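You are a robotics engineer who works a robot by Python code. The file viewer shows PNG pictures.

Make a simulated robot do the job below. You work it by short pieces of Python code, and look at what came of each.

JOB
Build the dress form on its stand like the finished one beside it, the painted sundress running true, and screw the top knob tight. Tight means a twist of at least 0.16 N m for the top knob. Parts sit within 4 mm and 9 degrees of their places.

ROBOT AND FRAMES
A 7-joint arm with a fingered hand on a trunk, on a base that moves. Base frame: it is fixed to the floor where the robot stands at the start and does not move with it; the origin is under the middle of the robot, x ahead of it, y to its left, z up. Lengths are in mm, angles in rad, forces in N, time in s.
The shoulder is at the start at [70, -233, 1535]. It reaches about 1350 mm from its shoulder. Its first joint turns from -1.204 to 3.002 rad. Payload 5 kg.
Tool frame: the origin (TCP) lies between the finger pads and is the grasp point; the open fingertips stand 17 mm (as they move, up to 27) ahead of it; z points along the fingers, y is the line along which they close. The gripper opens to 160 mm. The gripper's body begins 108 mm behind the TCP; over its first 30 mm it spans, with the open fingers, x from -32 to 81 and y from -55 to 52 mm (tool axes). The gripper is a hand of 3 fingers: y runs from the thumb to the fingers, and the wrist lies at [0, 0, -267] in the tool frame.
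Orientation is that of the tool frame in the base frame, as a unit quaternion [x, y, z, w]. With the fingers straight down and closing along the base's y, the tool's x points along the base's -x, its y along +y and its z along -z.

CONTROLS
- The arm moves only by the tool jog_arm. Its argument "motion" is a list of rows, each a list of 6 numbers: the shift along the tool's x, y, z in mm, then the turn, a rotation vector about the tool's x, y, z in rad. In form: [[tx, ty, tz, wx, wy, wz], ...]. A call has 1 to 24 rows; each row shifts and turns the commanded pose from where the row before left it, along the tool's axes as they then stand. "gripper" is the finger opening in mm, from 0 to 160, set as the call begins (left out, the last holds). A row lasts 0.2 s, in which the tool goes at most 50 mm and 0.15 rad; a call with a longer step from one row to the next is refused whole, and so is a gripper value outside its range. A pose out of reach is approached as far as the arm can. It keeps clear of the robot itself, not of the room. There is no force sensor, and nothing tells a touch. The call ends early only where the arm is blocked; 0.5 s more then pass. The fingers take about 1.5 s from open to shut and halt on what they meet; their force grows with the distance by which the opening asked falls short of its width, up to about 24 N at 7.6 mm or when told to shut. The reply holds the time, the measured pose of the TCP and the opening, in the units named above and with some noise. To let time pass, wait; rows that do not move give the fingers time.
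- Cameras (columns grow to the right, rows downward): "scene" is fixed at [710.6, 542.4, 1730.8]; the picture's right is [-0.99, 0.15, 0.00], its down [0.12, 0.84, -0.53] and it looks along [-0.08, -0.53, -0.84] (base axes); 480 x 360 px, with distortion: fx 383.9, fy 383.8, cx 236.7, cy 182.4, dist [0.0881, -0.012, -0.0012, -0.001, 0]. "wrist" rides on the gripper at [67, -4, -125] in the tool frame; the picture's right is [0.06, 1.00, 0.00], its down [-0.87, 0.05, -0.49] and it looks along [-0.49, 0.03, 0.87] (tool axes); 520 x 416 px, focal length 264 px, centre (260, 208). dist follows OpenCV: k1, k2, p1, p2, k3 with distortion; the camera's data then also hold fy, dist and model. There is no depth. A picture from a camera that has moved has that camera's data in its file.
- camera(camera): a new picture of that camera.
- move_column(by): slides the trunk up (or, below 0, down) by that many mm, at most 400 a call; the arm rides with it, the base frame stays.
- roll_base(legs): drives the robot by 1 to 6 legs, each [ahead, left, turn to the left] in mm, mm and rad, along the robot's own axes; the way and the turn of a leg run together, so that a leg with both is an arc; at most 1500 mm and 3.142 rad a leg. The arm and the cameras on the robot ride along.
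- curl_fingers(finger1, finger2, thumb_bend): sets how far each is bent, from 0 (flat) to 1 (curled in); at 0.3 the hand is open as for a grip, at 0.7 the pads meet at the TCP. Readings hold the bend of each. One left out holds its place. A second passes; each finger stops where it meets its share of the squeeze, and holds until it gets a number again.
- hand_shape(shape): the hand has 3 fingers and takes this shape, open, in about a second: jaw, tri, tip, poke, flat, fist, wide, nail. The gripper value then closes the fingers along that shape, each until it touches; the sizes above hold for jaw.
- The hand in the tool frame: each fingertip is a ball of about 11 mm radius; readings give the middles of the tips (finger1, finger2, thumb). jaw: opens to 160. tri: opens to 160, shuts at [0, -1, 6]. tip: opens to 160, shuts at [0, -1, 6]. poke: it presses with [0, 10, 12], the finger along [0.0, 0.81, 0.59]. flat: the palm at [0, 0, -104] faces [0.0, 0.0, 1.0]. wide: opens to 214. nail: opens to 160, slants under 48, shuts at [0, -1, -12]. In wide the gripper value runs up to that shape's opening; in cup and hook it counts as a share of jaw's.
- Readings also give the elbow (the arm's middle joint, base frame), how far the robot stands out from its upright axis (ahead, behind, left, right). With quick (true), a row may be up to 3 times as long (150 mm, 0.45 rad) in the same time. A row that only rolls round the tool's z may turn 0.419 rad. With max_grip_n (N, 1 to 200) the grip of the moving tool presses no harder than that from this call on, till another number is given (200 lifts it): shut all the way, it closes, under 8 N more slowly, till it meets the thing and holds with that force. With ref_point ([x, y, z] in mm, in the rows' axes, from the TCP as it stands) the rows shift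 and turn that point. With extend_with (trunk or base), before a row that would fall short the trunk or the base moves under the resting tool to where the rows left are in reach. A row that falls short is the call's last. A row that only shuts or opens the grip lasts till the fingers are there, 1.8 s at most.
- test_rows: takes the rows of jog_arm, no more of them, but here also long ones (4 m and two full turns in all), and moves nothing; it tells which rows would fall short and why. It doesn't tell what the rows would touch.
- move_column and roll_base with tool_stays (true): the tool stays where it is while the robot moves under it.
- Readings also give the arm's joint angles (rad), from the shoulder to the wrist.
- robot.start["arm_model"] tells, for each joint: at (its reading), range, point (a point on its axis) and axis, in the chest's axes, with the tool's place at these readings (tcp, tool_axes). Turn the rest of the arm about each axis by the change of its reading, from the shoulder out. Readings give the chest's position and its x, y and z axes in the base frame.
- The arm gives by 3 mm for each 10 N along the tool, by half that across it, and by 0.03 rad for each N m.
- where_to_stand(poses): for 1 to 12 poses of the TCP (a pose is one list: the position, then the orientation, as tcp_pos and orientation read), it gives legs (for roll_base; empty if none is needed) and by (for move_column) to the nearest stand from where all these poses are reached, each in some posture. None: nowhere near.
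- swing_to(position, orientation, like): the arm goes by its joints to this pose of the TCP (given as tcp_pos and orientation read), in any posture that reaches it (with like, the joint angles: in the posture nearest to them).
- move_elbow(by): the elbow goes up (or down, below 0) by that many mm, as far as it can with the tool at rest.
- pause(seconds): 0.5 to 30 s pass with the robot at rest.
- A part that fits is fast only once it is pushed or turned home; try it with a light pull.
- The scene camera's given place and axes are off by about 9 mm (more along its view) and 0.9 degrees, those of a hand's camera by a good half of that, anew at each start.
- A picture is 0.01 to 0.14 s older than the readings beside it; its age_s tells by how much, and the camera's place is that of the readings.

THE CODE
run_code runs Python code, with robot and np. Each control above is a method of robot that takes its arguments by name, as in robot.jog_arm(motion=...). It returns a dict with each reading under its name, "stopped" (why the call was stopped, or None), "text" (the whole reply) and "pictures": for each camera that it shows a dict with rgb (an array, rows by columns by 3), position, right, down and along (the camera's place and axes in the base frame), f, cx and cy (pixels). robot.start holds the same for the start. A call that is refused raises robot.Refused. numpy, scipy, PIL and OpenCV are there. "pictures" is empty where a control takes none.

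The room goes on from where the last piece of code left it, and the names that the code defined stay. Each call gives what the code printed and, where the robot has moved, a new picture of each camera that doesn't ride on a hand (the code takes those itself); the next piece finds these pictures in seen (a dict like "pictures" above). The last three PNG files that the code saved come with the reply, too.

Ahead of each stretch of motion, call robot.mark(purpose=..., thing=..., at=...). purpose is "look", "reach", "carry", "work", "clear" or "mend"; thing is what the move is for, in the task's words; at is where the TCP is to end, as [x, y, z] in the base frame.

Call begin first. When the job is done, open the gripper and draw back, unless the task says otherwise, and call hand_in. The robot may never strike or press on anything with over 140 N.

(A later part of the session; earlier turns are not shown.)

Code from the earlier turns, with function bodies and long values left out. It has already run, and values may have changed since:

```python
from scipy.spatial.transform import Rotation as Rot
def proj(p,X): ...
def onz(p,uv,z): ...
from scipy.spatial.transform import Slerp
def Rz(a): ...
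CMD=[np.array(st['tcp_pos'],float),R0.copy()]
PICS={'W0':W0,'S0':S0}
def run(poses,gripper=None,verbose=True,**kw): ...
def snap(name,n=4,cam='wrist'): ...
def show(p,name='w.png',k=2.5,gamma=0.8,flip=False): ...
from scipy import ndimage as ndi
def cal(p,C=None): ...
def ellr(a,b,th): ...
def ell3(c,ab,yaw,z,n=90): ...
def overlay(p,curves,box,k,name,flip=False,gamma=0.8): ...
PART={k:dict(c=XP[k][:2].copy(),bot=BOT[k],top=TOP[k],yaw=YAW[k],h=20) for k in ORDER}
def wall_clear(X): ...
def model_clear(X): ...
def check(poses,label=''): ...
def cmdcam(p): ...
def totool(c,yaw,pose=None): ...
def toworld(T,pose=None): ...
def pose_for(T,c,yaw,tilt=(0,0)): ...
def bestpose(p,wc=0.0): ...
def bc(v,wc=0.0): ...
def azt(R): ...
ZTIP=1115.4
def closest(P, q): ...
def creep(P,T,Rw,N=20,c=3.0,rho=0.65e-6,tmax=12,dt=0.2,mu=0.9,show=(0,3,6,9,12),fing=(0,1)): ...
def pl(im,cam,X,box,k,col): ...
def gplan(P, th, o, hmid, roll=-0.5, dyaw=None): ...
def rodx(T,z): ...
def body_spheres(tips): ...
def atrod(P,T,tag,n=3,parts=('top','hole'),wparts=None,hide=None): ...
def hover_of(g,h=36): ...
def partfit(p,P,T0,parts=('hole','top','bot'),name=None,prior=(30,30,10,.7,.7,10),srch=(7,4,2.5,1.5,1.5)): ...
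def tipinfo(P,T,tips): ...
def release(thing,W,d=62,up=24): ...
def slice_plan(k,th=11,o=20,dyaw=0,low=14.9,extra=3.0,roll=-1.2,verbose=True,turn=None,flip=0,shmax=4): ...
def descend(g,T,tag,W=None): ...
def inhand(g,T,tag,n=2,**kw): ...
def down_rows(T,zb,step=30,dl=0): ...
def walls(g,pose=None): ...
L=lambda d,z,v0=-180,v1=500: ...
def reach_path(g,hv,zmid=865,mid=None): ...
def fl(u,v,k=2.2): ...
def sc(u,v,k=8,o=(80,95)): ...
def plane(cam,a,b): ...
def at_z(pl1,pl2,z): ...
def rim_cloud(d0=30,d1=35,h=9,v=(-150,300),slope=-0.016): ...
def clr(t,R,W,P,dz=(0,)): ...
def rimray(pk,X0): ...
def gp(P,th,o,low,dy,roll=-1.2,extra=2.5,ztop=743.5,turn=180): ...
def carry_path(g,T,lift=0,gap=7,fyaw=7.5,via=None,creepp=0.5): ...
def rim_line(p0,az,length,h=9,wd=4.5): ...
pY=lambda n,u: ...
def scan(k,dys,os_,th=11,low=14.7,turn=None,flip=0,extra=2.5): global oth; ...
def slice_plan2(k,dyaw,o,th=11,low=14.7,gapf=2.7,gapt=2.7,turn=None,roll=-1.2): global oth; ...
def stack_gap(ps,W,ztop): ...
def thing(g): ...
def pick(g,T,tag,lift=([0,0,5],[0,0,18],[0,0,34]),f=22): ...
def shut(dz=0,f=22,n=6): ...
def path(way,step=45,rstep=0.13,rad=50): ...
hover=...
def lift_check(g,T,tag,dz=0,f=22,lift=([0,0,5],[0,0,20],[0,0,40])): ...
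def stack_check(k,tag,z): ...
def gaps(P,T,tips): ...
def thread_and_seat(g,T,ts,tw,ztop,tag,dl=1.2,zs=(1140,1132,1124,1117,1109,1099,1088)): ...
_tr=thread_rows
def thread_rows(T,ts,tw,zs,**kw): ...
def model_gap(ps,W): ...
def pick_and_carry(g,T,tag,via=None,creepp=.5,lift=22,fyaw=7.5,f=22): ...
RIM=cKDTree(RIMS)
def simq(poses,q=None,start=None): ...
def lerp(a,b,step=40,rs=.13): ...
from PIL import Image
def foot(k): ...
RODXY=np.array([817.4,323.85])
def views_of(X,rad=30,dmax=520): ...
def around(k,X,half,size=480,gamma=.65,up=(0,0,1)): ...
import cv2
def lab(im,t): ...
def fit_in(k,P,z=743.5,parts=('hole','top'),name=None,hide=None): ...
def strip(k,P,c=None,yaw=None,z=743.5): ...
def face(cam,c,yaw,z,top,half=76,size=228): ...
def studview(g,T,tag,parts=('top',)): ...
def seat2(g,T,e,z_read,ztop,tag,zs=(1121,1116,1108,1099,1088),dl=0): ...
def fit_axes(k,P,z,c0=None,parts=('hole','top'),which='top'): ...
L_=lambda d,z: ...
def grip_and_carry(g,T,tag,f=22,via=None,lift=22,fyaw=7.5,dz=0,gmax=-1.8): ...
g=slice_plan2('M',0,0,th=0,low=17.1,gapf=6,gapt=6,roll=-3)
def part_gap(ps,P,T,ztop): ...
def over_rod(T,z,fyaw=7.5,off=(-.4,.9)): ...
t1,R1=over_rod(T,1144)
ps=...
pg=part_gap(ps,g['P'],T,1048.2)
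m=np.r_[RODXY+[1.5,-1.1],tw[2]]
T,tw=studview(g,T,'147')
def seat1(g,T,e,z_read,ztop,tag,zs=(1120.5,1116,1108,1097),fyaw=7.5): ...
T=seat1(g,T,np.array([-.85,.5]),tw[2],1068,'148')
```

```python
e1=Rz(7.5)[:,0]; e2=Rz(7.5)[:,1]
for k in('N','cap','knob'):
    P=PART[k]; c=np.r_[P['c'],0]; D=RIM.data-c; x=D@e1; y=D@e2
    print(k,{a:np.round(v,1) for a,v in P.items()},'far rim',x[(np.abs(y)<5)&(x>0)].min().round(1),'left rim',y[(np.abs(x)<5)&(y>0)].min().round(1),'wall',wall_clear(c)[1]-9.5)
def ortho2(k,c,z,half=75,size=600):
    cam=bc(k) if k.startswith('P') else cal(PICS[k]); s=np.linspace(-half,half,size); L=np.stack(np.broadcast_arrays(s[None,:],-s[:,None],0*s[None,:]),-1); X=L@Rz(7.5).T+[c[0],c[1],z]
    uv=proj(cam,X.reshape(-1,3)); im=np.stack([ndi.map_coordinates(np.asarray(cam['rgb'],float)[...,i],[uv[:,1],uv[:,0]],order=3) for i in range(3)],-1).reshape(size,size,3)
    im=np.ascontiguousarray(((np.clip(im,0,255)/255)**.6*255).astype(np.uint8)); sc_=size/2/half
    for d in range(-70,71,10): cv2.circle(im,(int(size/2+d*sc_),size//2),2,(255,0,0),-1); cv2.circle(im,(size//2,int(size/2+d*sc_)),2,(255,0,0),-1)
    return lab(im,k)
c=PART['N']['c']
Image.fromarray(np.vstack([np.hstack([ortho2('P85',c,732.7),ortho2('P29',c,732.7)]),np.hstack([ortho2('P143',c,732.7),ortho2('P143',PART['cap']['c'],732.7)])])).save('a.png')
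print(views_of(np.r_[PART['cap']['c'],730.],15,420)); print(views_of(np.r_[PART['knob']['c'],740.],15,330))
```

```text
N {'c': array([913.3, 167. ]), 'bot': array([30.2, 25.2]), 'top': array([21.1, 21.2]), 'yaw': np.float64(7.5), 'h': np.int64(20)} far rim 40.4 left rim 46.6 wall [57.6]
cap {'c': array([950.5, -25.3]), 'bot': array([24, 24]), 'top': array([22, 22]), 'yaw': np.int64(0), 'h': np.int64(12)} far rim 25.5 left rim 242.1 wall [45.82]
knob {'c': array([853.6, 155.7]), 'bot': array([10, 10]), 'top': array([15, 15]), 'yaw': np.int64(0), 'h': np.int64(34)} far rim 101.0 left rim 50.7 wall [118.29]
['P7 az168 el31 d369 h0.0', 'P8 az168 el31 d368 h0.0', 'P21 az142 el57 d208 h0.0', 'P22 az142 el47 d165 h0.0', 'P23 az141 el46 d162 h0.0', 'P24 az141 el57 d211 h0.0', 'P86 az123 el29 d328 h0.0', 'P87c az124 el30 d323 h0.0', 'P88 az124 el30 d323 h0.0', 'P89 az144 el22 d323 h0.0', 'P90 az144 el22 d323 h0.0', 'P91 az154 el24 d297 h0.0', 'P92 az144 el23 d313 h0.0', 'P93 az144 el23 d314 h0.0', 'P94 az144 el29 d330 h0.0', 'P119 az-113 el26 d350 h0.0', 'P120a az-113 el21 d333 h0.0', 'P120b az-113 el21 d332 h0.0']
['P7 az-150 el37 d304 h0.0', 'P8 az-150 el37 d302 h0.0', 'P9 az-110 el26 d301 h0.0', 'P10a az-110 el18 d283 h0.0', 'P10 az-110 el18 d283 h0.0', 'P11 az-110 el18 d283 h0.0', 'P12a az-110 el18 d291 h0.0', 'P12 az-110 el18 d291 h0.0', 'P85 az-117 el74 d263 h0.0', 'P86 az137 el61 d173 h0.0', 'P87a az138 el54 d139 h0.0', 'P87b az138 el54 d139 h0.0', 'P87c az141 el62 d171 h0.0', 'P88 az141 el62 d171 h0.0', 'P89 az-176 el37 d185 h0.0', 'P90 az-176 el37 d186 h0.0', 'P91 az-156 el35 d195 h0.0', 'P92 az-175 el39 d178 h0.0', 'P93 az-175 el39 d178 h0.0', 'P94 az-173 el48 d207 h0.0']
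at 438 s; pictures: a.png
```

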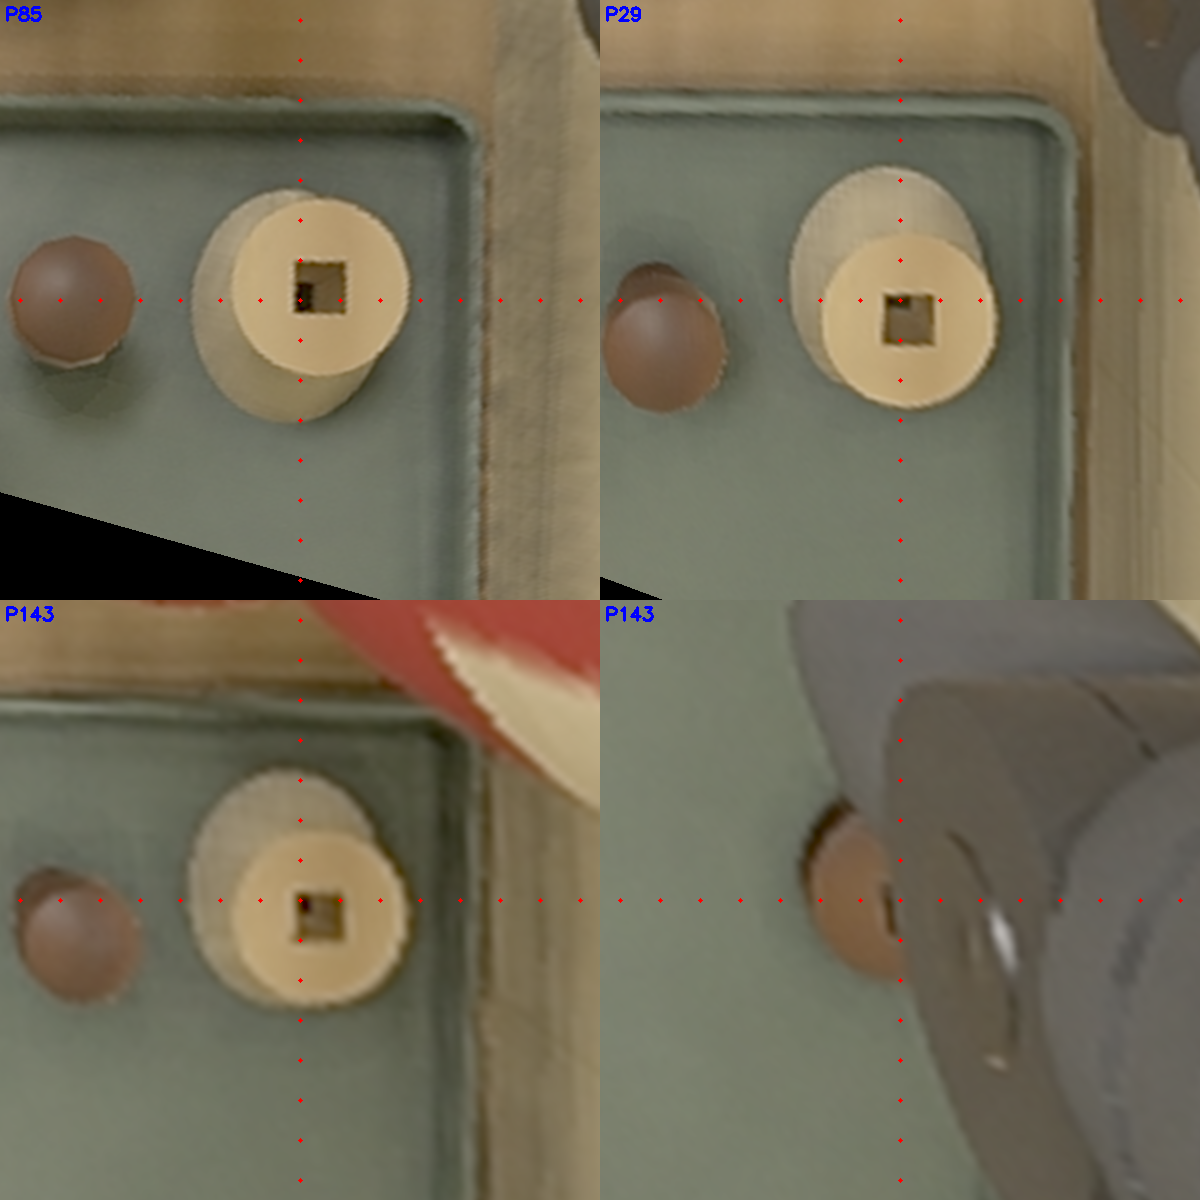

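```python
PN=PART['N']; KN=np.r_[PART['knob']['c'],0]
def evalN(dl,th,roll,low,gapf=2,gapt=3,o=0,verbose=True):
    dy=90-dl; gg=gplan(PN,th,o,15,roll=roll,dyaw=dy); tips=np.array([(15,gg['ys'][0],6),(-15,gg['ys'][1],6),(0,gg['ys'][2],5)])
    h=(tips-gg['T'][0])@gg['T'][1][:,2]+20; hm=15+max(low-h[:2].min(),low-1.4-h[2]); gg=gplan(PN,th,o,hm,roll=roll,dyaw=dy)
    yf=gg['ys'][:2].max()+gapf; yt=gg['ys'][2]-gapt; W=yf-yt-23; sh=(yf-11+yt+12)/2; T=(gg['T'][0]-[0,sh,0],gg['T'][1]); t,R=pose_for(T,[*PN['c'],743.5],7.5)
    tp=np.array([(15,W/2+11,6),(-15,W/2+11,6),(0,-W/2-12,5)]); X=tp@R.T+t
    rim=[min(RIM.query(X[i])[0]-(11,11,12)[i],RIM.query(np.array([tp[i][0],tp[i][1]+7.5,18.8])@R.T+t)[0]-1 if i<2 else 99) for i in range(3)]
    S=body_spheres(tp); XS=S[:,:3]@R.T+t; wl=wall_clear(XS)[1]-9.5-S[:,3]; blk=S[:,0]==-40
    kn=(np.hypot(np.clip(np.hypot(*(XS[:,:2]-KN[:2]).T)-15,0,None),np.clip(XS[:,2]-758,0,None))-S[:,3]).min()
    cr=creep(PN,gg['T'],R,N=20,c=.4,show=(0,8),tmax=8)
    if verbose: print(dl,th,roll,'W %.0f'%W,'h',(X[:,2]-723.5).round(1),'rim',np.round(rim,1),'wall %.0f@%s blk %.0f'%(wl[~blk].min(),S[~blk][wl[~blk].argmin(),:3].round(),wl[blk].min()),'knob %.0f'%kn,cr.replace('t0 x0.0 z0.0 pitch0.0 roll0.0 yaw0.0 ',''))
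    return dict(k='N',T=T,t=t,R=R,W=W,w=gg['w'],yaw=7.5,P=PN,parts=('hole','top'))
for dl in(0,15,25,35):
    for th in(4,9):
        for roll in(-2,0,2): evalN(dl,th,roll,16)
```

```text
0 4 -2 W 49 h [16.  18.1 15.6] rim [ 4.3  4.5 28.3] wall 17@[   0.    0. -267.] blk 16 knob 32 r0.51 | t8 x0.2 z-1.3 pitch-0.7 roll-0.4 yaw0.0 r0.50
0 4 0 W 48 h [16.  18.1 18. ] rim [ 4.2  4.9 28.9] wall 17@[   0.    0. -267.] blk 16 knob 32 r0.47 | t8 x0.2 z-1.3 pitch-0.7 roll-0.1 yaw0.0 r0.46
0 4 2 W 47 h [16.  18.1 20.5] rim [ 4.2  5.  29.6] wall 17@[   0.    0. -267.] blk 16 knob 32 r0.52 | t8 x0.2 z-1.3 pitch-0.7 roll0.2 yaw-0.0 r0.50
0 9 -2 W 49 h [16.  20.7 16.9] rim [ 4.2  4.4 28.5] wall 31@[-15.  52. -15.] blk 28 knob 32 r0.51 | t8 x0.4 z-1.3 pitch-1.6 roll-0.5 yaw0.1 r0.50
0 9 0 W 48 h [16.  20.7 19.3] rim [ 4.1  4.8 29.2] wall 31@[-15.  52. -15.] blk 28 knob 32 r0.53 | t8 x0.3 z-1.3 pitch-1.6 roll-0.1 yaw0.0 r0.51
0 9 2 W 47 h [16.  20.7 21.8] rim [ 4.1  5.3 30.1] wall 30@[-15.  51. -15.] blk 28 knob 33 r0.59 | t8 x0.3 z-1.3 pitch-1.6 roll0.2 yaw-0.0 r0.56
15 4 -2 W 49 h [16.1 18.1 15.6] rim [ 9.4  2.4 18.4] wall 13@[   0.    0. -267.] blk 15 knob 22 r0.49 | t8 x0.1 z-1.2 pitch0.3 roll-0.4 yaw0.3 r0.48
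15 4 0 W 48 h [16.  18.1 18. ] rim [ 9.4  2.8 19.3] wall 15@[   0.    0. -267.] blk 16 knob 22 r0.43 | t8 x0.1 z-1.2 pitch0.3 roll-0.1 yaw0.2 r0.43
15 4 2 W 47 h [16.  18.1 20.5] rim [ 9.3  3.2 20.4] wall 18@[   0.    0. -267.] blk 18 knob 23 r0.48 | t8 x0.0 z-1.2 pitch0.3 roll0.2 yaw0.2 r0.47
15 9 -2 W 48 h [16.  20.7 16.9] rim [ 9.4  2.2 18.8] wall 30@[  0. -52. -32.] blk 27 knob 21 r0.49 | t8 x0.3 z-1.2 pitch-0.6 roll-0.4 yaw0.3 r0.48
15 9 0 W 47 h [16.  20.7 19.3] rim [ 9.2  2.5 19.9] wall 30@[  0. -52. -32.] blk 28 knob 21 r0.45 | t8 x0.2 z-1.2 pitch-0.6 roll-0.1 yaw0.2 r0.44
15 9 2 W 46 h [16.  20.7 21.7] rim [ 9.1  2.9 21.2] wall 31@[  0. -52. -32.] blk 29 knob 22 r0.50 | t8 x0.2 z-1.2 pitch-0.6 roll0.2 yaw0.1 r0.48
25 4 -2 W 48 h [16.1 18.2 15.6] rim [13.7  2.4 12.3] wall 10@[   0.    0. -267.] blk 16 knob 15 r0.46 | t8 x-0.0 z-1.2 pitch0.8 roll-0.3 yaw0.4 r0.45
25 4 0 W 47 h [16.  18.1 18. ] rim [13.7  2.8 13.5] wall 14@[   0.    0. -267.] blk 18 knob 15 r0.45 | t8 x-0.0 z-1.2 pitch0.8 roll-0.0 yaw0.4 r0.44
25 4 2 W 47 h [16.  18.1 20.4] rim [13.7  3.  14.9] wall 16@[  0. -72. -55.] blk 20 knob 16 r0.51 | t8 x-0.0 z-1.2 pitch0.8 roll0.3 yaw0.3 r0.49
25 9 -2 W 48 h [16.  20.7 16.9] rim [13.9  2.3 12.9] wall 18@[  0. -72. -55.] blk 27 knob 13 r0.46 | t8 x0.2 z-1.2 pitch-0.1 roll-0.3 yaw0.4 r0.45
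25 9 0 W 47 h [16.  20.7 19.3] rim [13.7  2.6 14.3] wall 20@[  0. -72. -55.] blk 29 knob 13 r0.40 | t8 x0.2 z-1.2 pitch-0.1 roll-0.0 yaw0.3 r0.40
25 9 2 W 46 h [16.  20.7 21.7] rim [13.6  2.9 15.8] wall 21@[  0. -72. -55.] blk 31 knob 14 r0.44 | t8 x0.2 z-1.2 pitch-0.1 roll0.3 yaw0.2 r0.44
35 4 -2 W 48 h [16.1 18.2 15.6] rim [18.7  3.6  7. ] wall 2@[  0. -72. -55.] blk 17 knob 7 r0.41 | t8 x-0.0 z-1.1 pitch1.2 roll-0.3 yaw0.5 r0.40
35 4 0 W 47 h [16.  18.1 18. ] rim [18.7  3.5  8.4] wall 4@[  0. -72. -55.] blk 20 knob 8 r0.46 | t8 x-0.0 z-1.1 pitch1.1 roll0.1 yaw0.4 r0.45
35 4 2 W 46 h [16.  18.  20.4] rim [18.7  3.5 10. ] wall 5@[  0. -72. -55.] blk 23 knob 8 r0.51 | t8 x-0.0 z-1.1 pitch1.1 roll0.4 yaw0.3 r0.49
35 9 -2 W 47 h [16.  20.7 17. ] rim [19.1  3.5  7.7] wall 6@[  0. -72. -55.] blk 27 knob 5 r0.41 | t8 x0.2 z-1.1 pitch0.3 roll-0.2 yaw0.4 r0.40
35 9 0 W 46 h [16.  20.7 19.3] rim [18.9  3.8  9.3] wall 8@[  0. -72. -55.] blk 30 knob 6 r0.40 | t8 x0.1 z-1.1 pitch0.3 roll0.1 yaw0.3 r0.40
35 9 2 W 46 h [16.  20.7 21.7] rim [18.7  4.  11. ] wall 10@[  0. -72. -55.] blk 33 knob 6 r0.45 | t8 x0.1 z-1.1 pitch0.3 roll0.4 yaw0.2 r0.44
at 438 s; pictures: none, as the robot has not moved
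```

```python
for dl in(27,30):
    for th in(8,10):
        for roll in(-1.4,-.7,0): evalN(dl,th,roll,15.6,2.3,3)
gM=g; g=evalN(29,9,-.7,15.6,2.3,3); print(g['T'][0],g['W'],g['w'])
def wall_gap(ps,W):
    S=body_spheres([(15,W/2+11,6),(-15,W/2+11,6),(0,-W/2-12,5)]); S=np.vstack([S,[[70,0,-135,22]]]); return [round((wall_clear(S[:,:3]@R.T+t)[1]-9.5-S[:,3]).min()) for t,R in ps]
a=CMD[0].copy(); R=CMD[1]; u=R[:,0]*[1,1,0]
rel=[(a,R),(a+u*4+[0,0,8],R),(a+u*28+[0,0,22],R),(a+u*62+[0,0,26],R)]
hv=hover_of(g,40); b=rel[-1][0]
CM=list(CMD); CMD[0]=b.copy()
ps=path([(np.array([845,150,1075.]),Rz(-15)@R,80),(np.array([890,140,900.]),Rz(8)@g['R'],80),(hv+[-3,-4,36],g['R'],20),(hv,g['R'])],rstep=0.146)
CMD[0],CMD[1]=CM
print(model_gap(rel+ps,66)); ok=check(rel+ps)
for (t,R_),w_ in zip(rel+ps,wall_gap(rel+ps,66)): print(t.round(),np.round(azt(R_),1),stack_gap([(t,R_)],66,1048.4),w_)
```

```text
27 8 -1.4 W 48 h [15.6 19.8 17. ] rim [14.4  2.3 11.8] wall 16@[  0. -72. -55.] blk 25 knob 12 r0.43 | t8 x0.1 z-1.1 pitch0.2 roll-0.2 yaw0.4 r0.42
27 8 -0.7 W 48 h [15.6 19.8 17.8] rim [14.3  2.3 12.3] wall 16@[  0. -72. -55.] blk 26 knob 12 r0.41 | t8 x0.1 z-1.2 pitch0.2 roll-0.1 yaw0.4 r0.41
27 8 0 W 47 h [15.6 19.8 18.7] rim [14.3  2.4 12.8] wall 17@[  0. -72. -55.] blk 27 knob 12 r0.41 | t8 x0.1 z-1.2 pitch0.2 roll0.0 yaw0.3 r0.41
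27 10 -1.4 W 48 h [15.6 20.8 17.5] rim [14.3  2.  12.1] wall 17@[  0. -72. -55.] blk 30 knob 11 r0.43 | t8 x0.2 z-1.2 pitch-0.2 roll-0.2 yaw0.4 r0.43
27 10 -0.7 W 47 h [15.6 20.8 18.4] rim [14.3  2.1 12.6] wall 18@[  0. -72. -55.] blk 31 knob 11 r0.42 | t8 x0.2 z-1.2 pitch-0.2 roll-0.1 yaw0.3 r0.41
27 10 0 W 47 h [15.6 20.8 19.2] rim [14.2  2.2 13.1] wall 18@[  0. -72. -55.] blk 31 knob 12 r0.40 | t8 x0.2 z-1.2 pitch-0.2 roll0.0 yaw0.3 r0.40
30 8 -1.4 W 48 h [15.6 19.8 17. ] rim [16.   2.7 10.3] wall 12@[  0. -72. -55.] blk 26 knob 10 r0.42 | t8 x0.1 z-1.1 pitch0.3 roll-0.2 yaw0.4 r0.41
30 8 -0.7 W 47 h [15.6 19.8 17.8] rim [15.9  2.7 10.8] wall 12@[  0. -72. -55.] blk 27 knob 10 r0.40 | t8 x0.1 z-1.1 pitch0.3 roll-0.1 yaw0.4 r0.40
30 8 0 W 47 h [15.6 19.8 18.7] rim [15.8  2.7 11.3] wall 13@[  0. -72. -55.] blk 27 knob 10 r0.41 | t8 x0.1 z-1.1 pitch0.3 roll0.0 yaw0.3 r0.41
30 10 -1.4 W 48 h [15.6 20.8 17.5] rim [15.9  2.3 10.5] wall 14@[  0. -72. -55.] blk 30 knob 9 r0.42 | t8 x0.2 z-1.1 pitch-0.1 roll-0.2 yaw0.4 r0.41
30 10 -0.7 W 47 h [15.6 20.8 18.4] rim [15.8  2.4 11.1] wall 14@[  0. -72. -55.] blk 31 knob 9 r0.40 | t8 x0.2 z-1.1 pitch-0.1 roll-0.1 yaw0.4 r0.40
30 10 0 W 47 h [15.6 20.8 19.2] rim [15.8  2.5 11.6] wall 15@[  0. -72. -55.] blk 32 knob 9 r0.38 | t8 x0.2 z-1.1 pitch-0.1 roll0.0 yaw0.3 r0.39
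29 9 -0.7 W 47 h [15.6 20.3 18.1] rim [15.3  2.6 11.4] wall 15@[  0. -72. -55.] blk 29 knob 10 r0.41 | t8 x0.2 z-1.1 pitch0.1 roll-0.1 yaw0.4 r0.40
[-0.32  2.04  3.59] 47.45361285616242 41.72375368647205
150
 n 16 err 0.0 arm clear [ 54. 224. 129.] hand-model 125 swing 119..125 marg [1.16 1.12 0.44 0.74 0.25 1.88 2.61] qend [ 1.33  0.86 -2.07  1.38 -0.72 -0.07  0.29]
    every row is in reach
[ 816.  326. 1071.] [97.6  2.4] (3, 23) 44
[ 816.  322. 1079.] [97.6  2.4] (11, 23) 44
[ 819.  299. 1093.] [97.6  2.4] (25, 28) 44
[ 824.  265. 1097.] [97.6  2.4] (30, 45) 44
[ 828.  245. 1093.] [95.   2.4] (31, 58) 43
[ 835.  205. 1085.] [89.8  2.4] (38, 88) 42
[ 844.  170. 1067.] [84.3  2.4] (53, 113) 38
[ 853.  155. 1042.] [77.3  2.2] (57, 121) 36
[ 860.  148. 1015.] [69.9  3.2] (55, 120) 34
[869. 145. 982.] [62.4  4.8] (49, 115) 33
[877. 143. 950.] [55.   6.5] (44, 111) 32
[885. 143. 922.] [47.5  8.3] (40, 107) 34
[894. 146. 886.] [42.7  9. ] (37, 104) 30
[904. 154. 847.] [39.  9.] (33, 98) 22
[912. 163. 807.] [36.5  9. ] (31, 94) 17
[914. 165. 787.] [36.5  9. ] (30, 92) 15
at 438 s; pictures: scene
```

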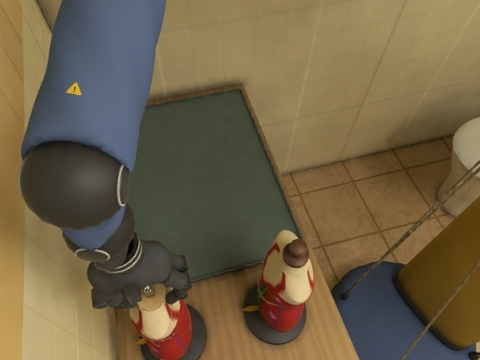

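```python
g=evalN(30,10,-.1,15.6,2.4,3); hv=hover_of(g,40)
CM=list(CMD); CMD[0]=b.copy()
ps=path([(np.array([845,150,1075.]),Rz(-15)@R,80),(np.array([890,140,900.]),Rz(8)@g['R'],80),(hv+[-3,-4,36],g['R'],20),(hv,g['R'])],rstep=0.146)
CMD[0],CMD[1]=CM
print(wall_gap(ps,66),stack_gap(ps,66,1048.4),thing(g))
if check(rel+ps):
    robot.mark(purpose='clear',thing=thing(gM),at=[float(v) for v in rel[-1][0]])
    run(rel,gripper=64,max_grip_n=200)
    stack_check('M','149',1068)
    robot.mark(purpose='reach',thing=thing(g),at=[float(v) for v in g['t']])
    T=hover(g,ps,'150',g['W'])
```

```text
30 10 -0.1 W 47 h [15.6 20.8 19.1] rim [15.7  2.4 11.5] wall 15@[  0. -72. -55.] blk 32 knob 9 r0.39 | t8 x0.2 z-1.1 pitch-0.1 roll0.0 yaw0.3 r0.39
[43, 42, 38, 36, 34, 33, 32, 34, 30, 23, 17, 15] (29, 58) slice N (neck body slice)
 n 16 err 0.0 arm clear [ 59. 221. 128.] hand-model 125 swing 119..125 marg [1.16 1.12 0.44 0.74 0.25 1.88 2.61] qend [ 1.33  0.87 -2.07  1.39 -0.7  -0.09  0.28]
    every row is in reach
t 440.9 tcp [ 823.3  262.9 1094.9] err [-0.54 -2.01 -2.  ] rot [-0.04  0.31 -0.25] w 64.8 q [1.81, 0.822, -2.096, 1.778, -1.213, 0.124, -0.384] elbow [670.7, -99.0, 1612.6] None
stack M (array([ 817.74,  322.3 , 1072.12]), np.float64(6.414123710452899), array([-0.15,  1.44]))
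t 444.5 tcp [912.2 163.6 786.3] err [-1.41 -1.4  -1.26] rot [-0.43  0.24  0.07] w 47.0 q [1.321, 0.864, -2.061, 1.393, -0.712, -0.101, 0.274] elbow [654.1, -123.2, 1421.8] None
(array([914.09, 167.93, 744.89]), np.float64(7.198069121179031), array([ 0.35, -0.31])) [913.3 167. ] 7.5
at 445 s; pictures: scene, a.png, f.png, w.png
```

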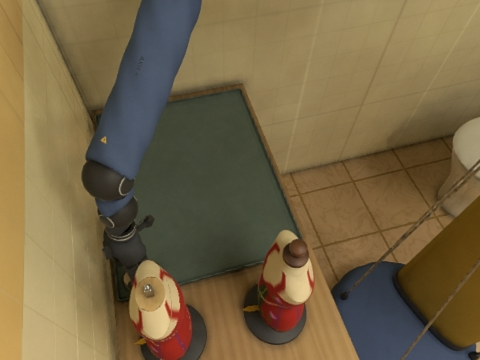

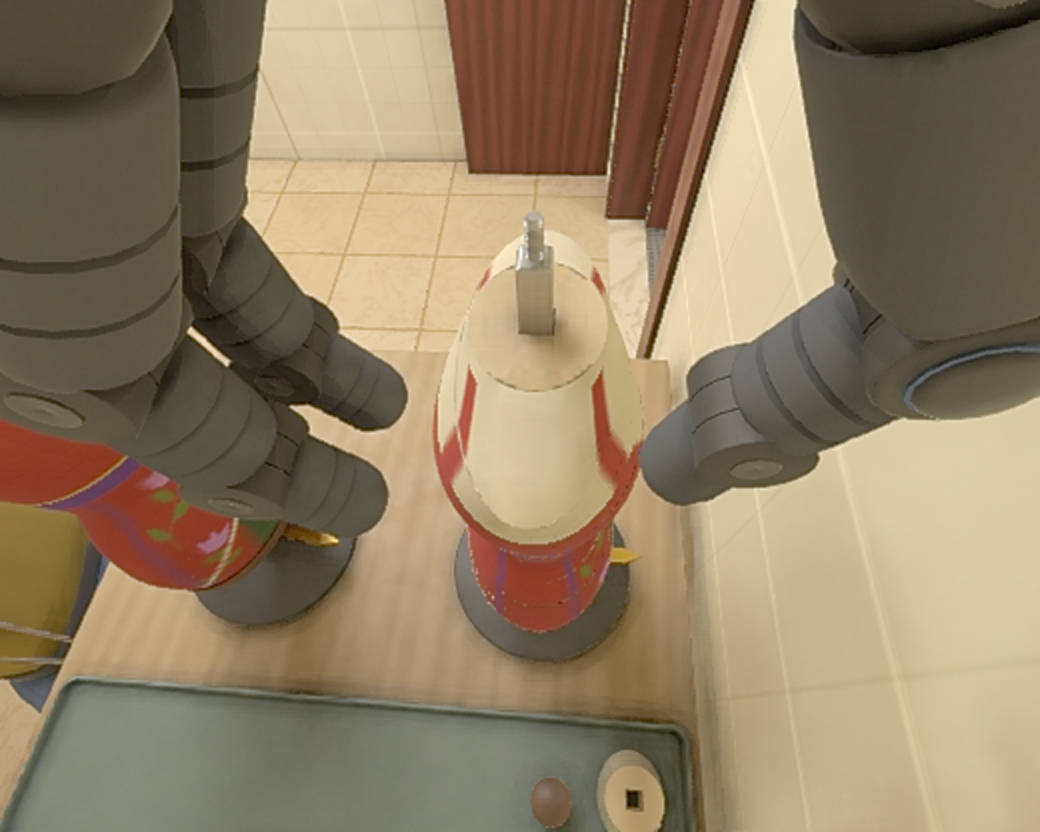

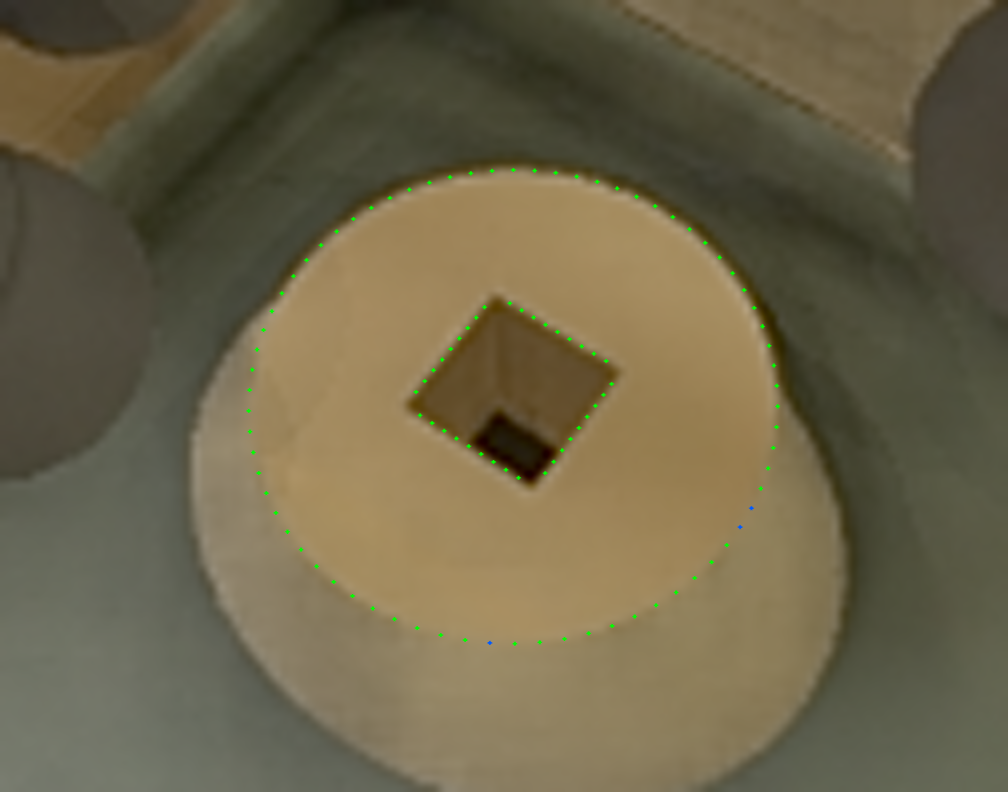

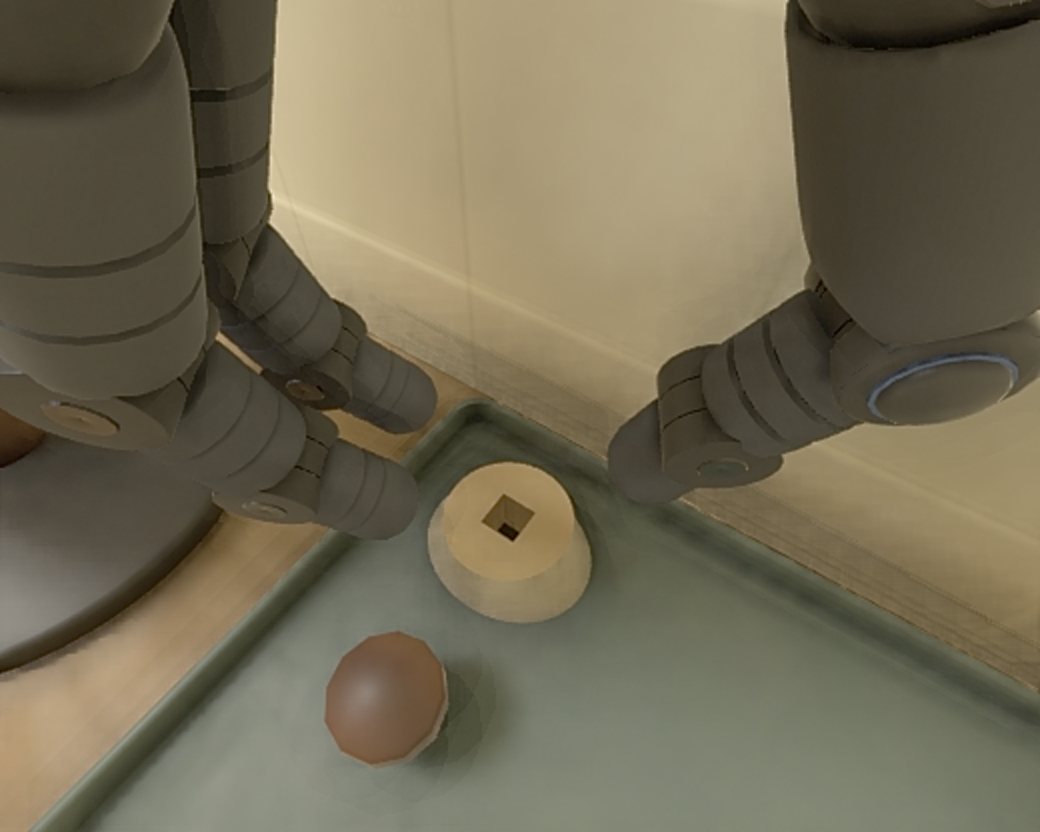

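```python
cam=bc('P149'); sq=lambda z,h=6:np.array([[x,y,0] for x,y in((h,h),(-h,h),(-h,-h),(h,-h),(h,h))])@Rz(7.5).T+[*RODXY+[0,.6],z]
overlay(cam,[(sq(1068),(255,0,0)),(sq(1099.5),(0,0,255)),(ell3(RODXY+[0,.6],(30.2,25.2),7.5,1068,90),(0,255,0)),(ell3(RODXY+[0,.6],(70.3,31.2),7.5,1048,90),(0,255,255))],(205,95,335,285),5,'a.png',flip=True,gamma=.9)
T=descend(g,T,'151a'); d=CMD[1]@(T[0]-g['T'][0]); print(d)
```

```text
t 445.8 tcp [913.3 164.3 747.9] err [-1.08 -1.63 -1.55] rot [-0.51  0.24 -0.14] w 47.0 q [1.279, 0.827, -2.075, 1.328, -0.665, -0.086, 0.274] elbow [656.6, -104.7, 1395.5] None
dT [-0.23 -0.01  0.79] [-0.43 -0.4  -0.12] h15.3 gap2.0 h20.5 gap1.8 h19.7 gap3.8
[ 0.29  0.21 -0.73]
at 446 s; pictures: scene, a.png, f.png
```

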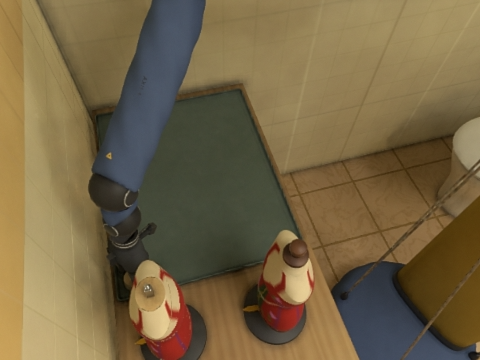

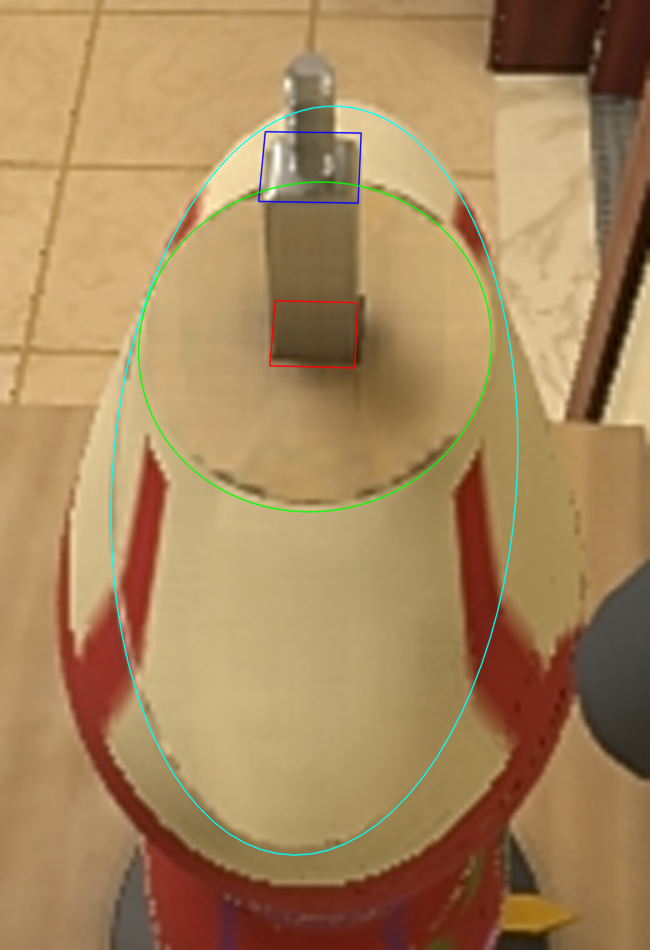

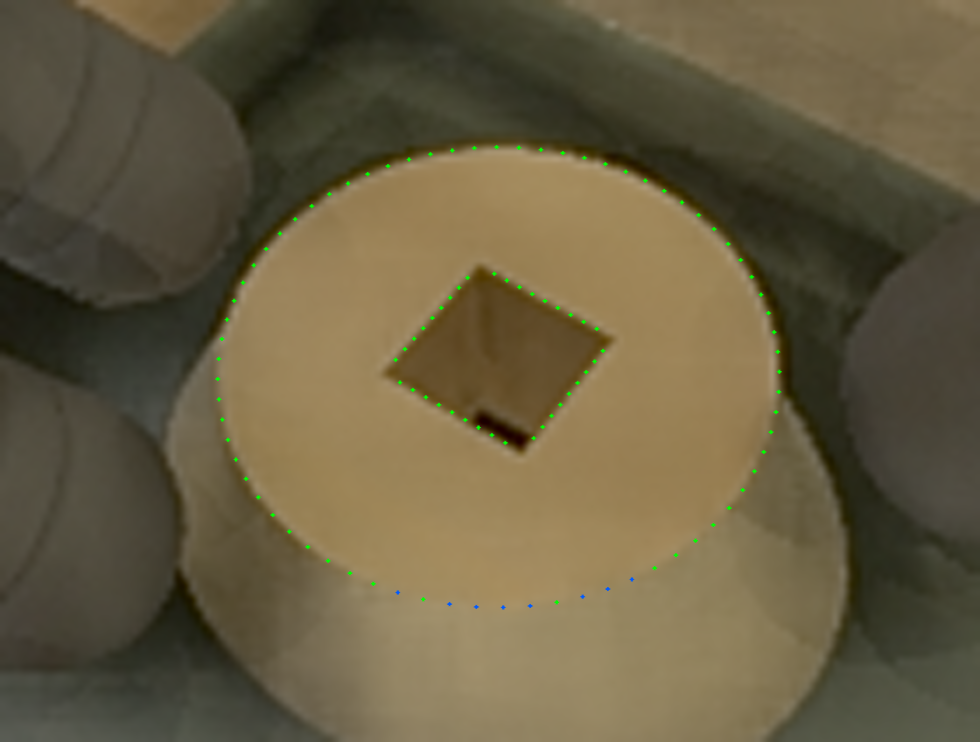

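```python
r=shut(0,22,6); T=inhand(g,T,'151b',srch=(5,4,3,2,1.5,1.5))
if gaps(g['P'],T,r['fingertips']).max()<-1.5:
    robot.mark(purpose='carry',thing=thing(g),at=[817.,324.,1148.])
    a=CMD[0].copy(); r=run([(a+v,CMD[1]) for v in(np.array([0,0,5.]),np.array([-1,-2,20.]))]); T=inhand(g,T,'151c',srch=(5,4,3,2,1.5,1.5))
```

```text
t 447.8 tcp [913.5 164.  748.3] err [-0.88 -1.93 -1.15] rot [-0.4   0.28 -0.13] w 35.3 q [1.278, 0.827, -2.075, 1.328, -0.665, -0.086, 0.272] elbow [655.2, -107.0, 1401.6] None
[[15.8, 28.2, 5.5], [-15.3, 26.9, 5.8], [0.1, -29.3, 3.5]]
T [-0.59  1.45  5.19] turn [ 0.12 -0.05 -0.81] h17.0 gap-2.0 h22.1 gap-2.6 h21.4 gap-2.5
t 448.7 tcp [912.4 161.7 766.8] err [-0.98 -2.23 -2.65] rot [-0.4   0.28 -0.13] w 16.2 q [1.302, 0.85, -2.068, 1.365, -0.689, -0.096, 0.276] elbow [650.3, -118.0, 1410.7] None
T [-0.23  0.64 -2.15] turn [ 19.96 -34.17  -0.29] h26.0 gap-3.9 h13.4 gap-4.2 h17.3 gap2.5
at 449 s; pictures: scene, f.png
```

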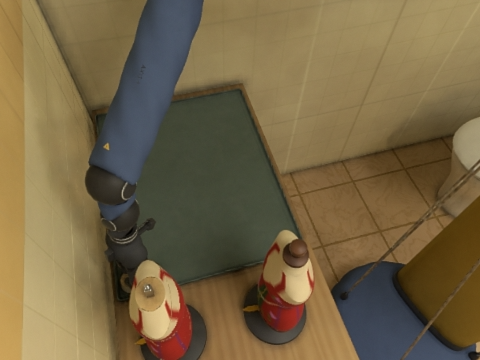

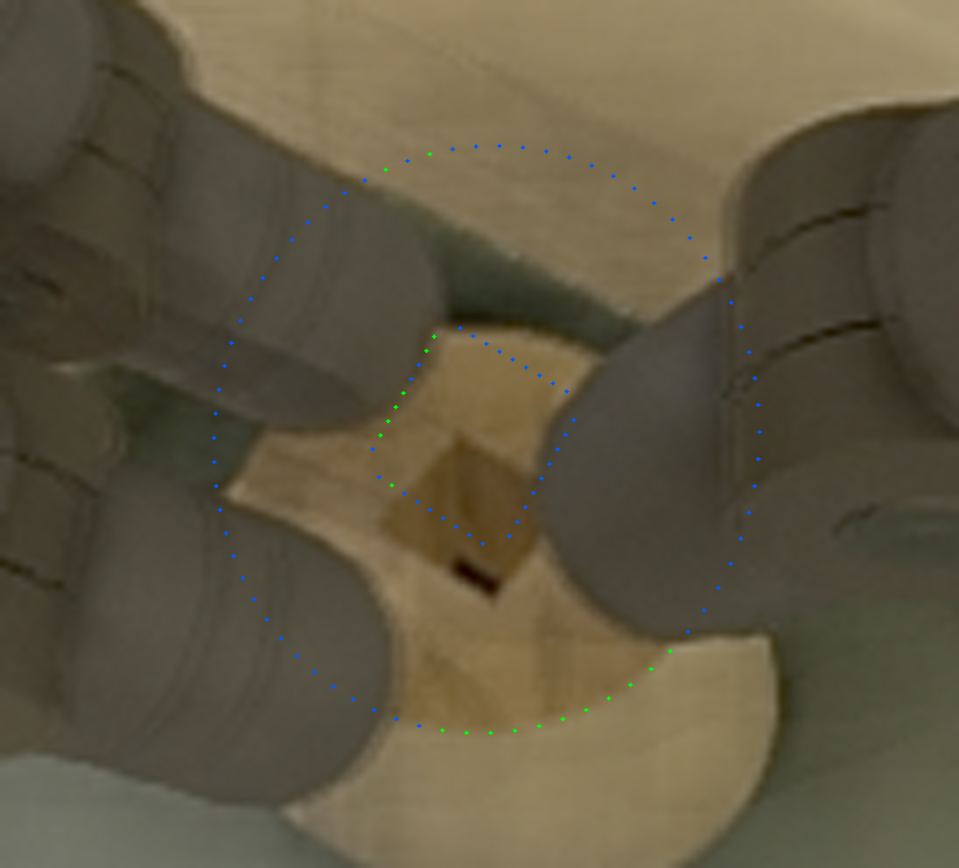

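```python
p=snap('P152',4); print(p['read']['fingertips'],p['read']['width'])
Tn=partfit(p,PN,totool([914.1,167.9,745],7.3),parts=('hole','top','bot'),name='f.png',srch=(6,4,2.5,1.5,1.5),prior=(30,30,1,.3,.3,10)); print(toworld(Tn),toworld(Tn,bestpose(p)))
show(p,'w.png',2,.6,flip=True)
for dl,th in((0,6),(5,6),(8,6)): evalN(dl,th,0,15.6,2.6,4)
```

```text
[[15.2, 10.0, 1.7], [-14.6, 10.0, 2.5], [0.0, -6.7, -1.8]] 16.2
(array([915.88, 171.  , 743.34]), np.float64(29.80523595053024), array([-8.11,  0.02])) (array([914.64, 168.94, 741.64]), np.float64(29.713173646641007), array([-7.96,  0.29]))
0 6 0 W 50 h [15.6 18.7 18.2] rim [ 3.3  4.  28.9] wall 26@[   0.    0. -267.] blk 21 knob 33 r0.49 | t8 x0.2 z-1.3 pitch-1.1 roll-0.1 yaw0.0 r0.48
5 6 0 W 50 h [15.6 18.7 18.2] rim [ 4.8  3.  25.6] wall 26@[   0.    0. -267.] blk 21 knob 29 r0.46 | t8 x0.2 z-1.3 pitch-0.7 roll-0.1 yaw0.1 r0.46
8 6 0 W 50 h [15.6 18.7 18.2] rim [ 5.8  2.5 23.6] wall 26@[   0.    0. -267.] blk 21 knob 27 r0.45 | t8 x0.2 z-1.3 pitch-0.5 roll-0.1 yaw0.1 r0.45
at 449 s; pictures: f.png, w.png
```

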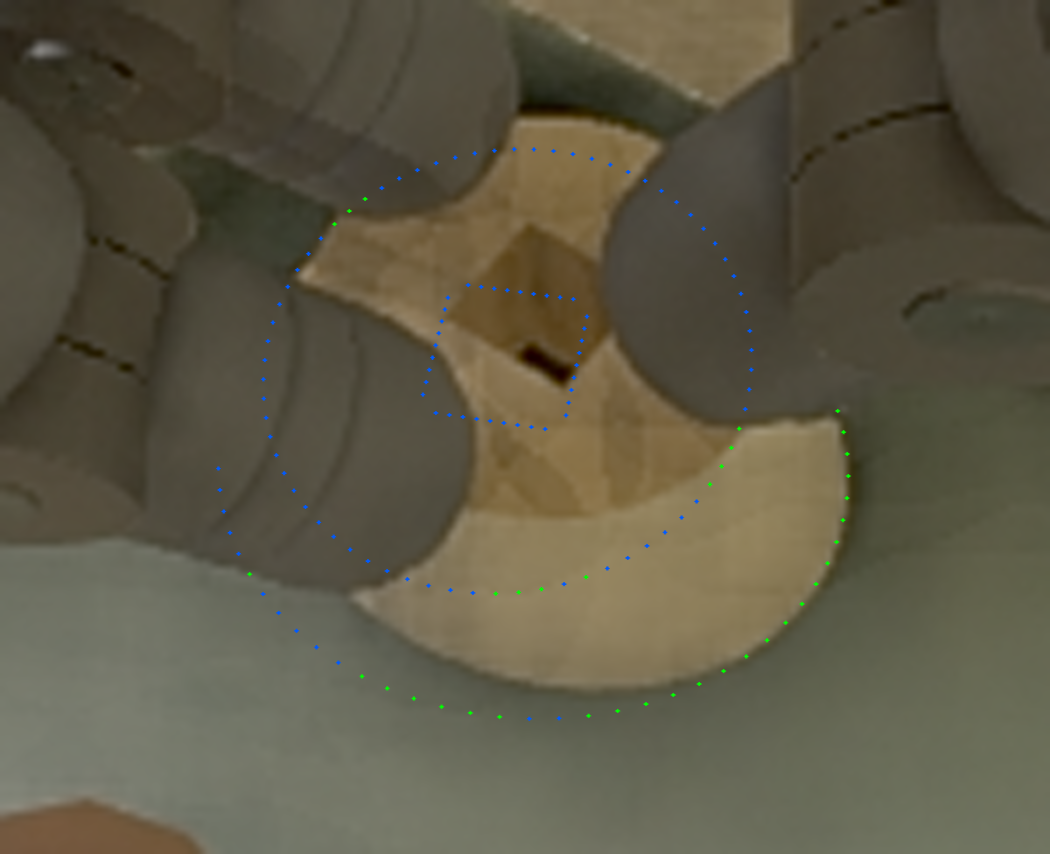

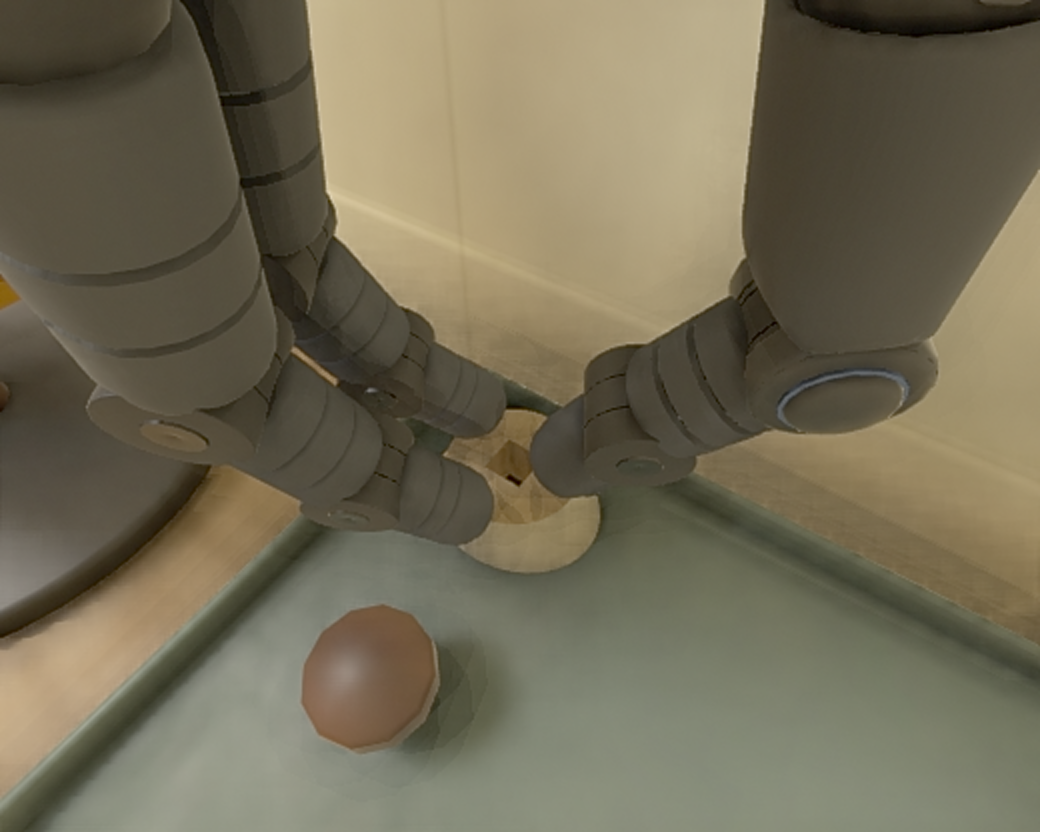

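```python
X=onz(cmdcam(p),fl(513,463,2),745.3); print(X)
Tn=partfit(p,PN,totool(X,7.3),parts=('hole','top','bot'),name='f.png',srch=(3,2,1.5,1.5),prior=(30,30,1,.3,.3,10)); print(toworld(Tn),toworld(Tn,bestpose(p)))
```

```text
[[920.9  170.98 745.3 ]]
Traceback (most recent call last):
  File "code244", line 2, in <module>
    Tn=partfit(p,PN,totool(X,7.3),parts=('hole','top','bot'),name='f.png',srch=(3,2,1.5,1.5),prior=(30,30,1,.3,.3,10)); print(toworld(Tn),toworld(Tn,bestpose(p)))
                    ~~~~~~^^^^^^^
  File "code47", line 59, in totool
    t,R=pose or CMD; return R.T@(np.array(c)-t),R.T@Rz(yaw)
                            ~~~^^~~~~~~~~~~~~~~
ValueError: matmul: Input operand 1 has a mismatch in its core dimension 0, with gufunc signature (n?,k),(k,m?)->(n?,m?) (size 1 is different from 3)
at 449 s; pictures: none, as the robot has not moved
```

```python
Tn=partfit(p,PN,totool(X[0],7.3),parts=('hole','top','bot'),name='f.png',srch=(3,2,1.5,1.5),prior=(30,30,1,.3,.3,10)); print(toworld(Tn),toworld(Tn,bestpose(p)))
```

```text
(array([922.32, 172.03, 743.33]), np.float64(6.396340882838894), array([-0.01, -0.12])) (array([921.08, 169.96, 741.61]), np.float64(6.2859968494556595), array([0.14, 0.14]))
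at 449 s; pictures: f.png
```

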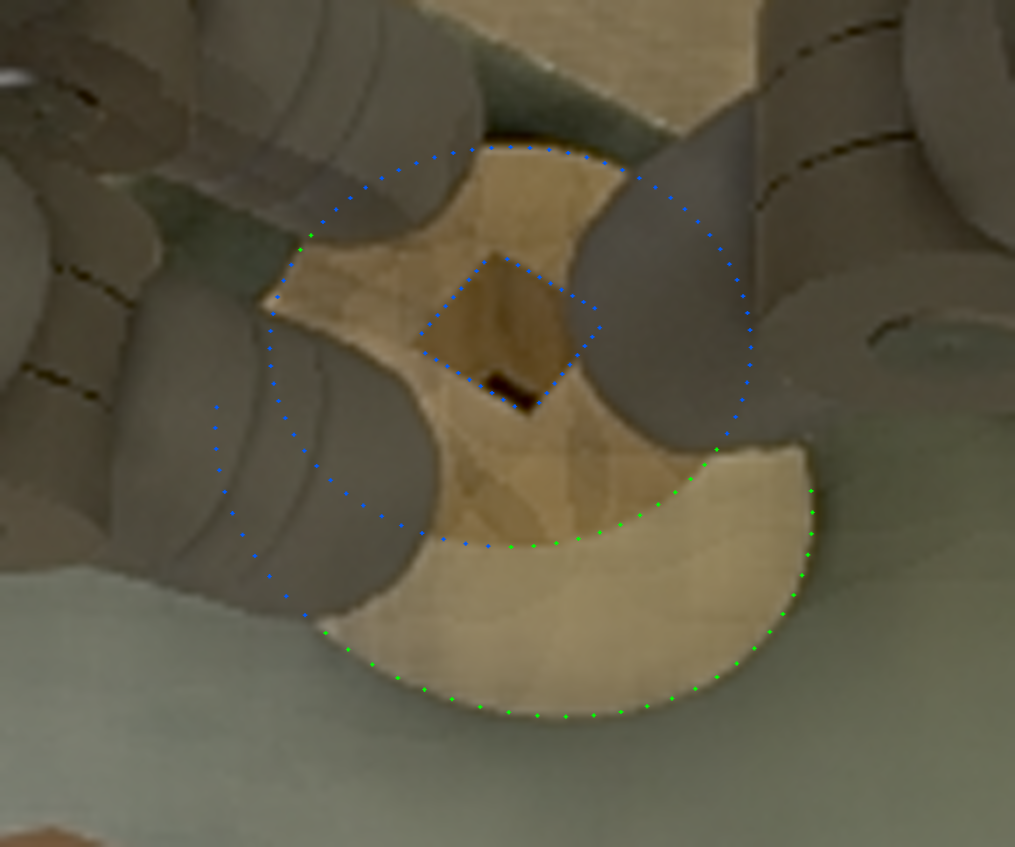

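```python
PN['c']=np.array([920.3,169.3]); g=evalN(4,7,0,16.3,2.4,4.5)
if True:
    c=np.array([921.4,171.2,745.2]); t,R=pose_for(g['T'],c,6.5); a=CMD[0].copy(); sl=Slerp([0,1],Rot.from_matrix([CMD[1],R]))
    ps=[(np.r_[a[:2]+(t-a)[:2]*s,t[2]+(a[2]-t[2])*u],sl(s).as_matrix()) for s,u in((.28,1),(.58,1),(.86,.95),(1,.7),(1,.3),(1,.06),(1,0))]
    print(wall_gap(ps,g['W']),stack_gap(ps,g['W'],1048),a,t)
    robot.mark(purpose='mend',thing=thing(g),at=[float(v) for v in t])
    r=run(ps,gripper=g['W'],max_grip_n=200); T=inhand(g,g['T'],'153',n=3,srch=(4,2.5,1.5,1.5)); print(CMD[1]@(T[0]-g['T'][0]))
```

```text
4 7 0 W 50 h [16.3 20.  19.1] rim [ 3.9  2.3 19.6] wall 23@[   0.    0. -267.] blk 16 knob 36 r0.48 | t8 x0.2 z-1.3 pitch-1.0 roll-0.1 yaw0.1 r0.47
[21, 21, 17, 15, 15, 15, 15] (27, 89) [913.38 163.93 769.45] [921.16 168.73 749.28]
t 450.7 tcp [920.5 165.1 750.3] err [-0.66 -3.63  1.02] rot [-0.45  0.51 -0.17] w 47.3 q [1.232, 0.789, -1.969, 1.265, -0.81, -0.133, 0.709] elbow [659.0, -86.2, 1382.9] None
T [-0.15  3.31  5.38] turn [-0.24 -0.42  1.01] h16.5 gap1.4 h20.8 gap1.1 h20.8 gap5.4
[-0.05  0.93 -1.24]
at 451 s; pictures: scene, f.png
```

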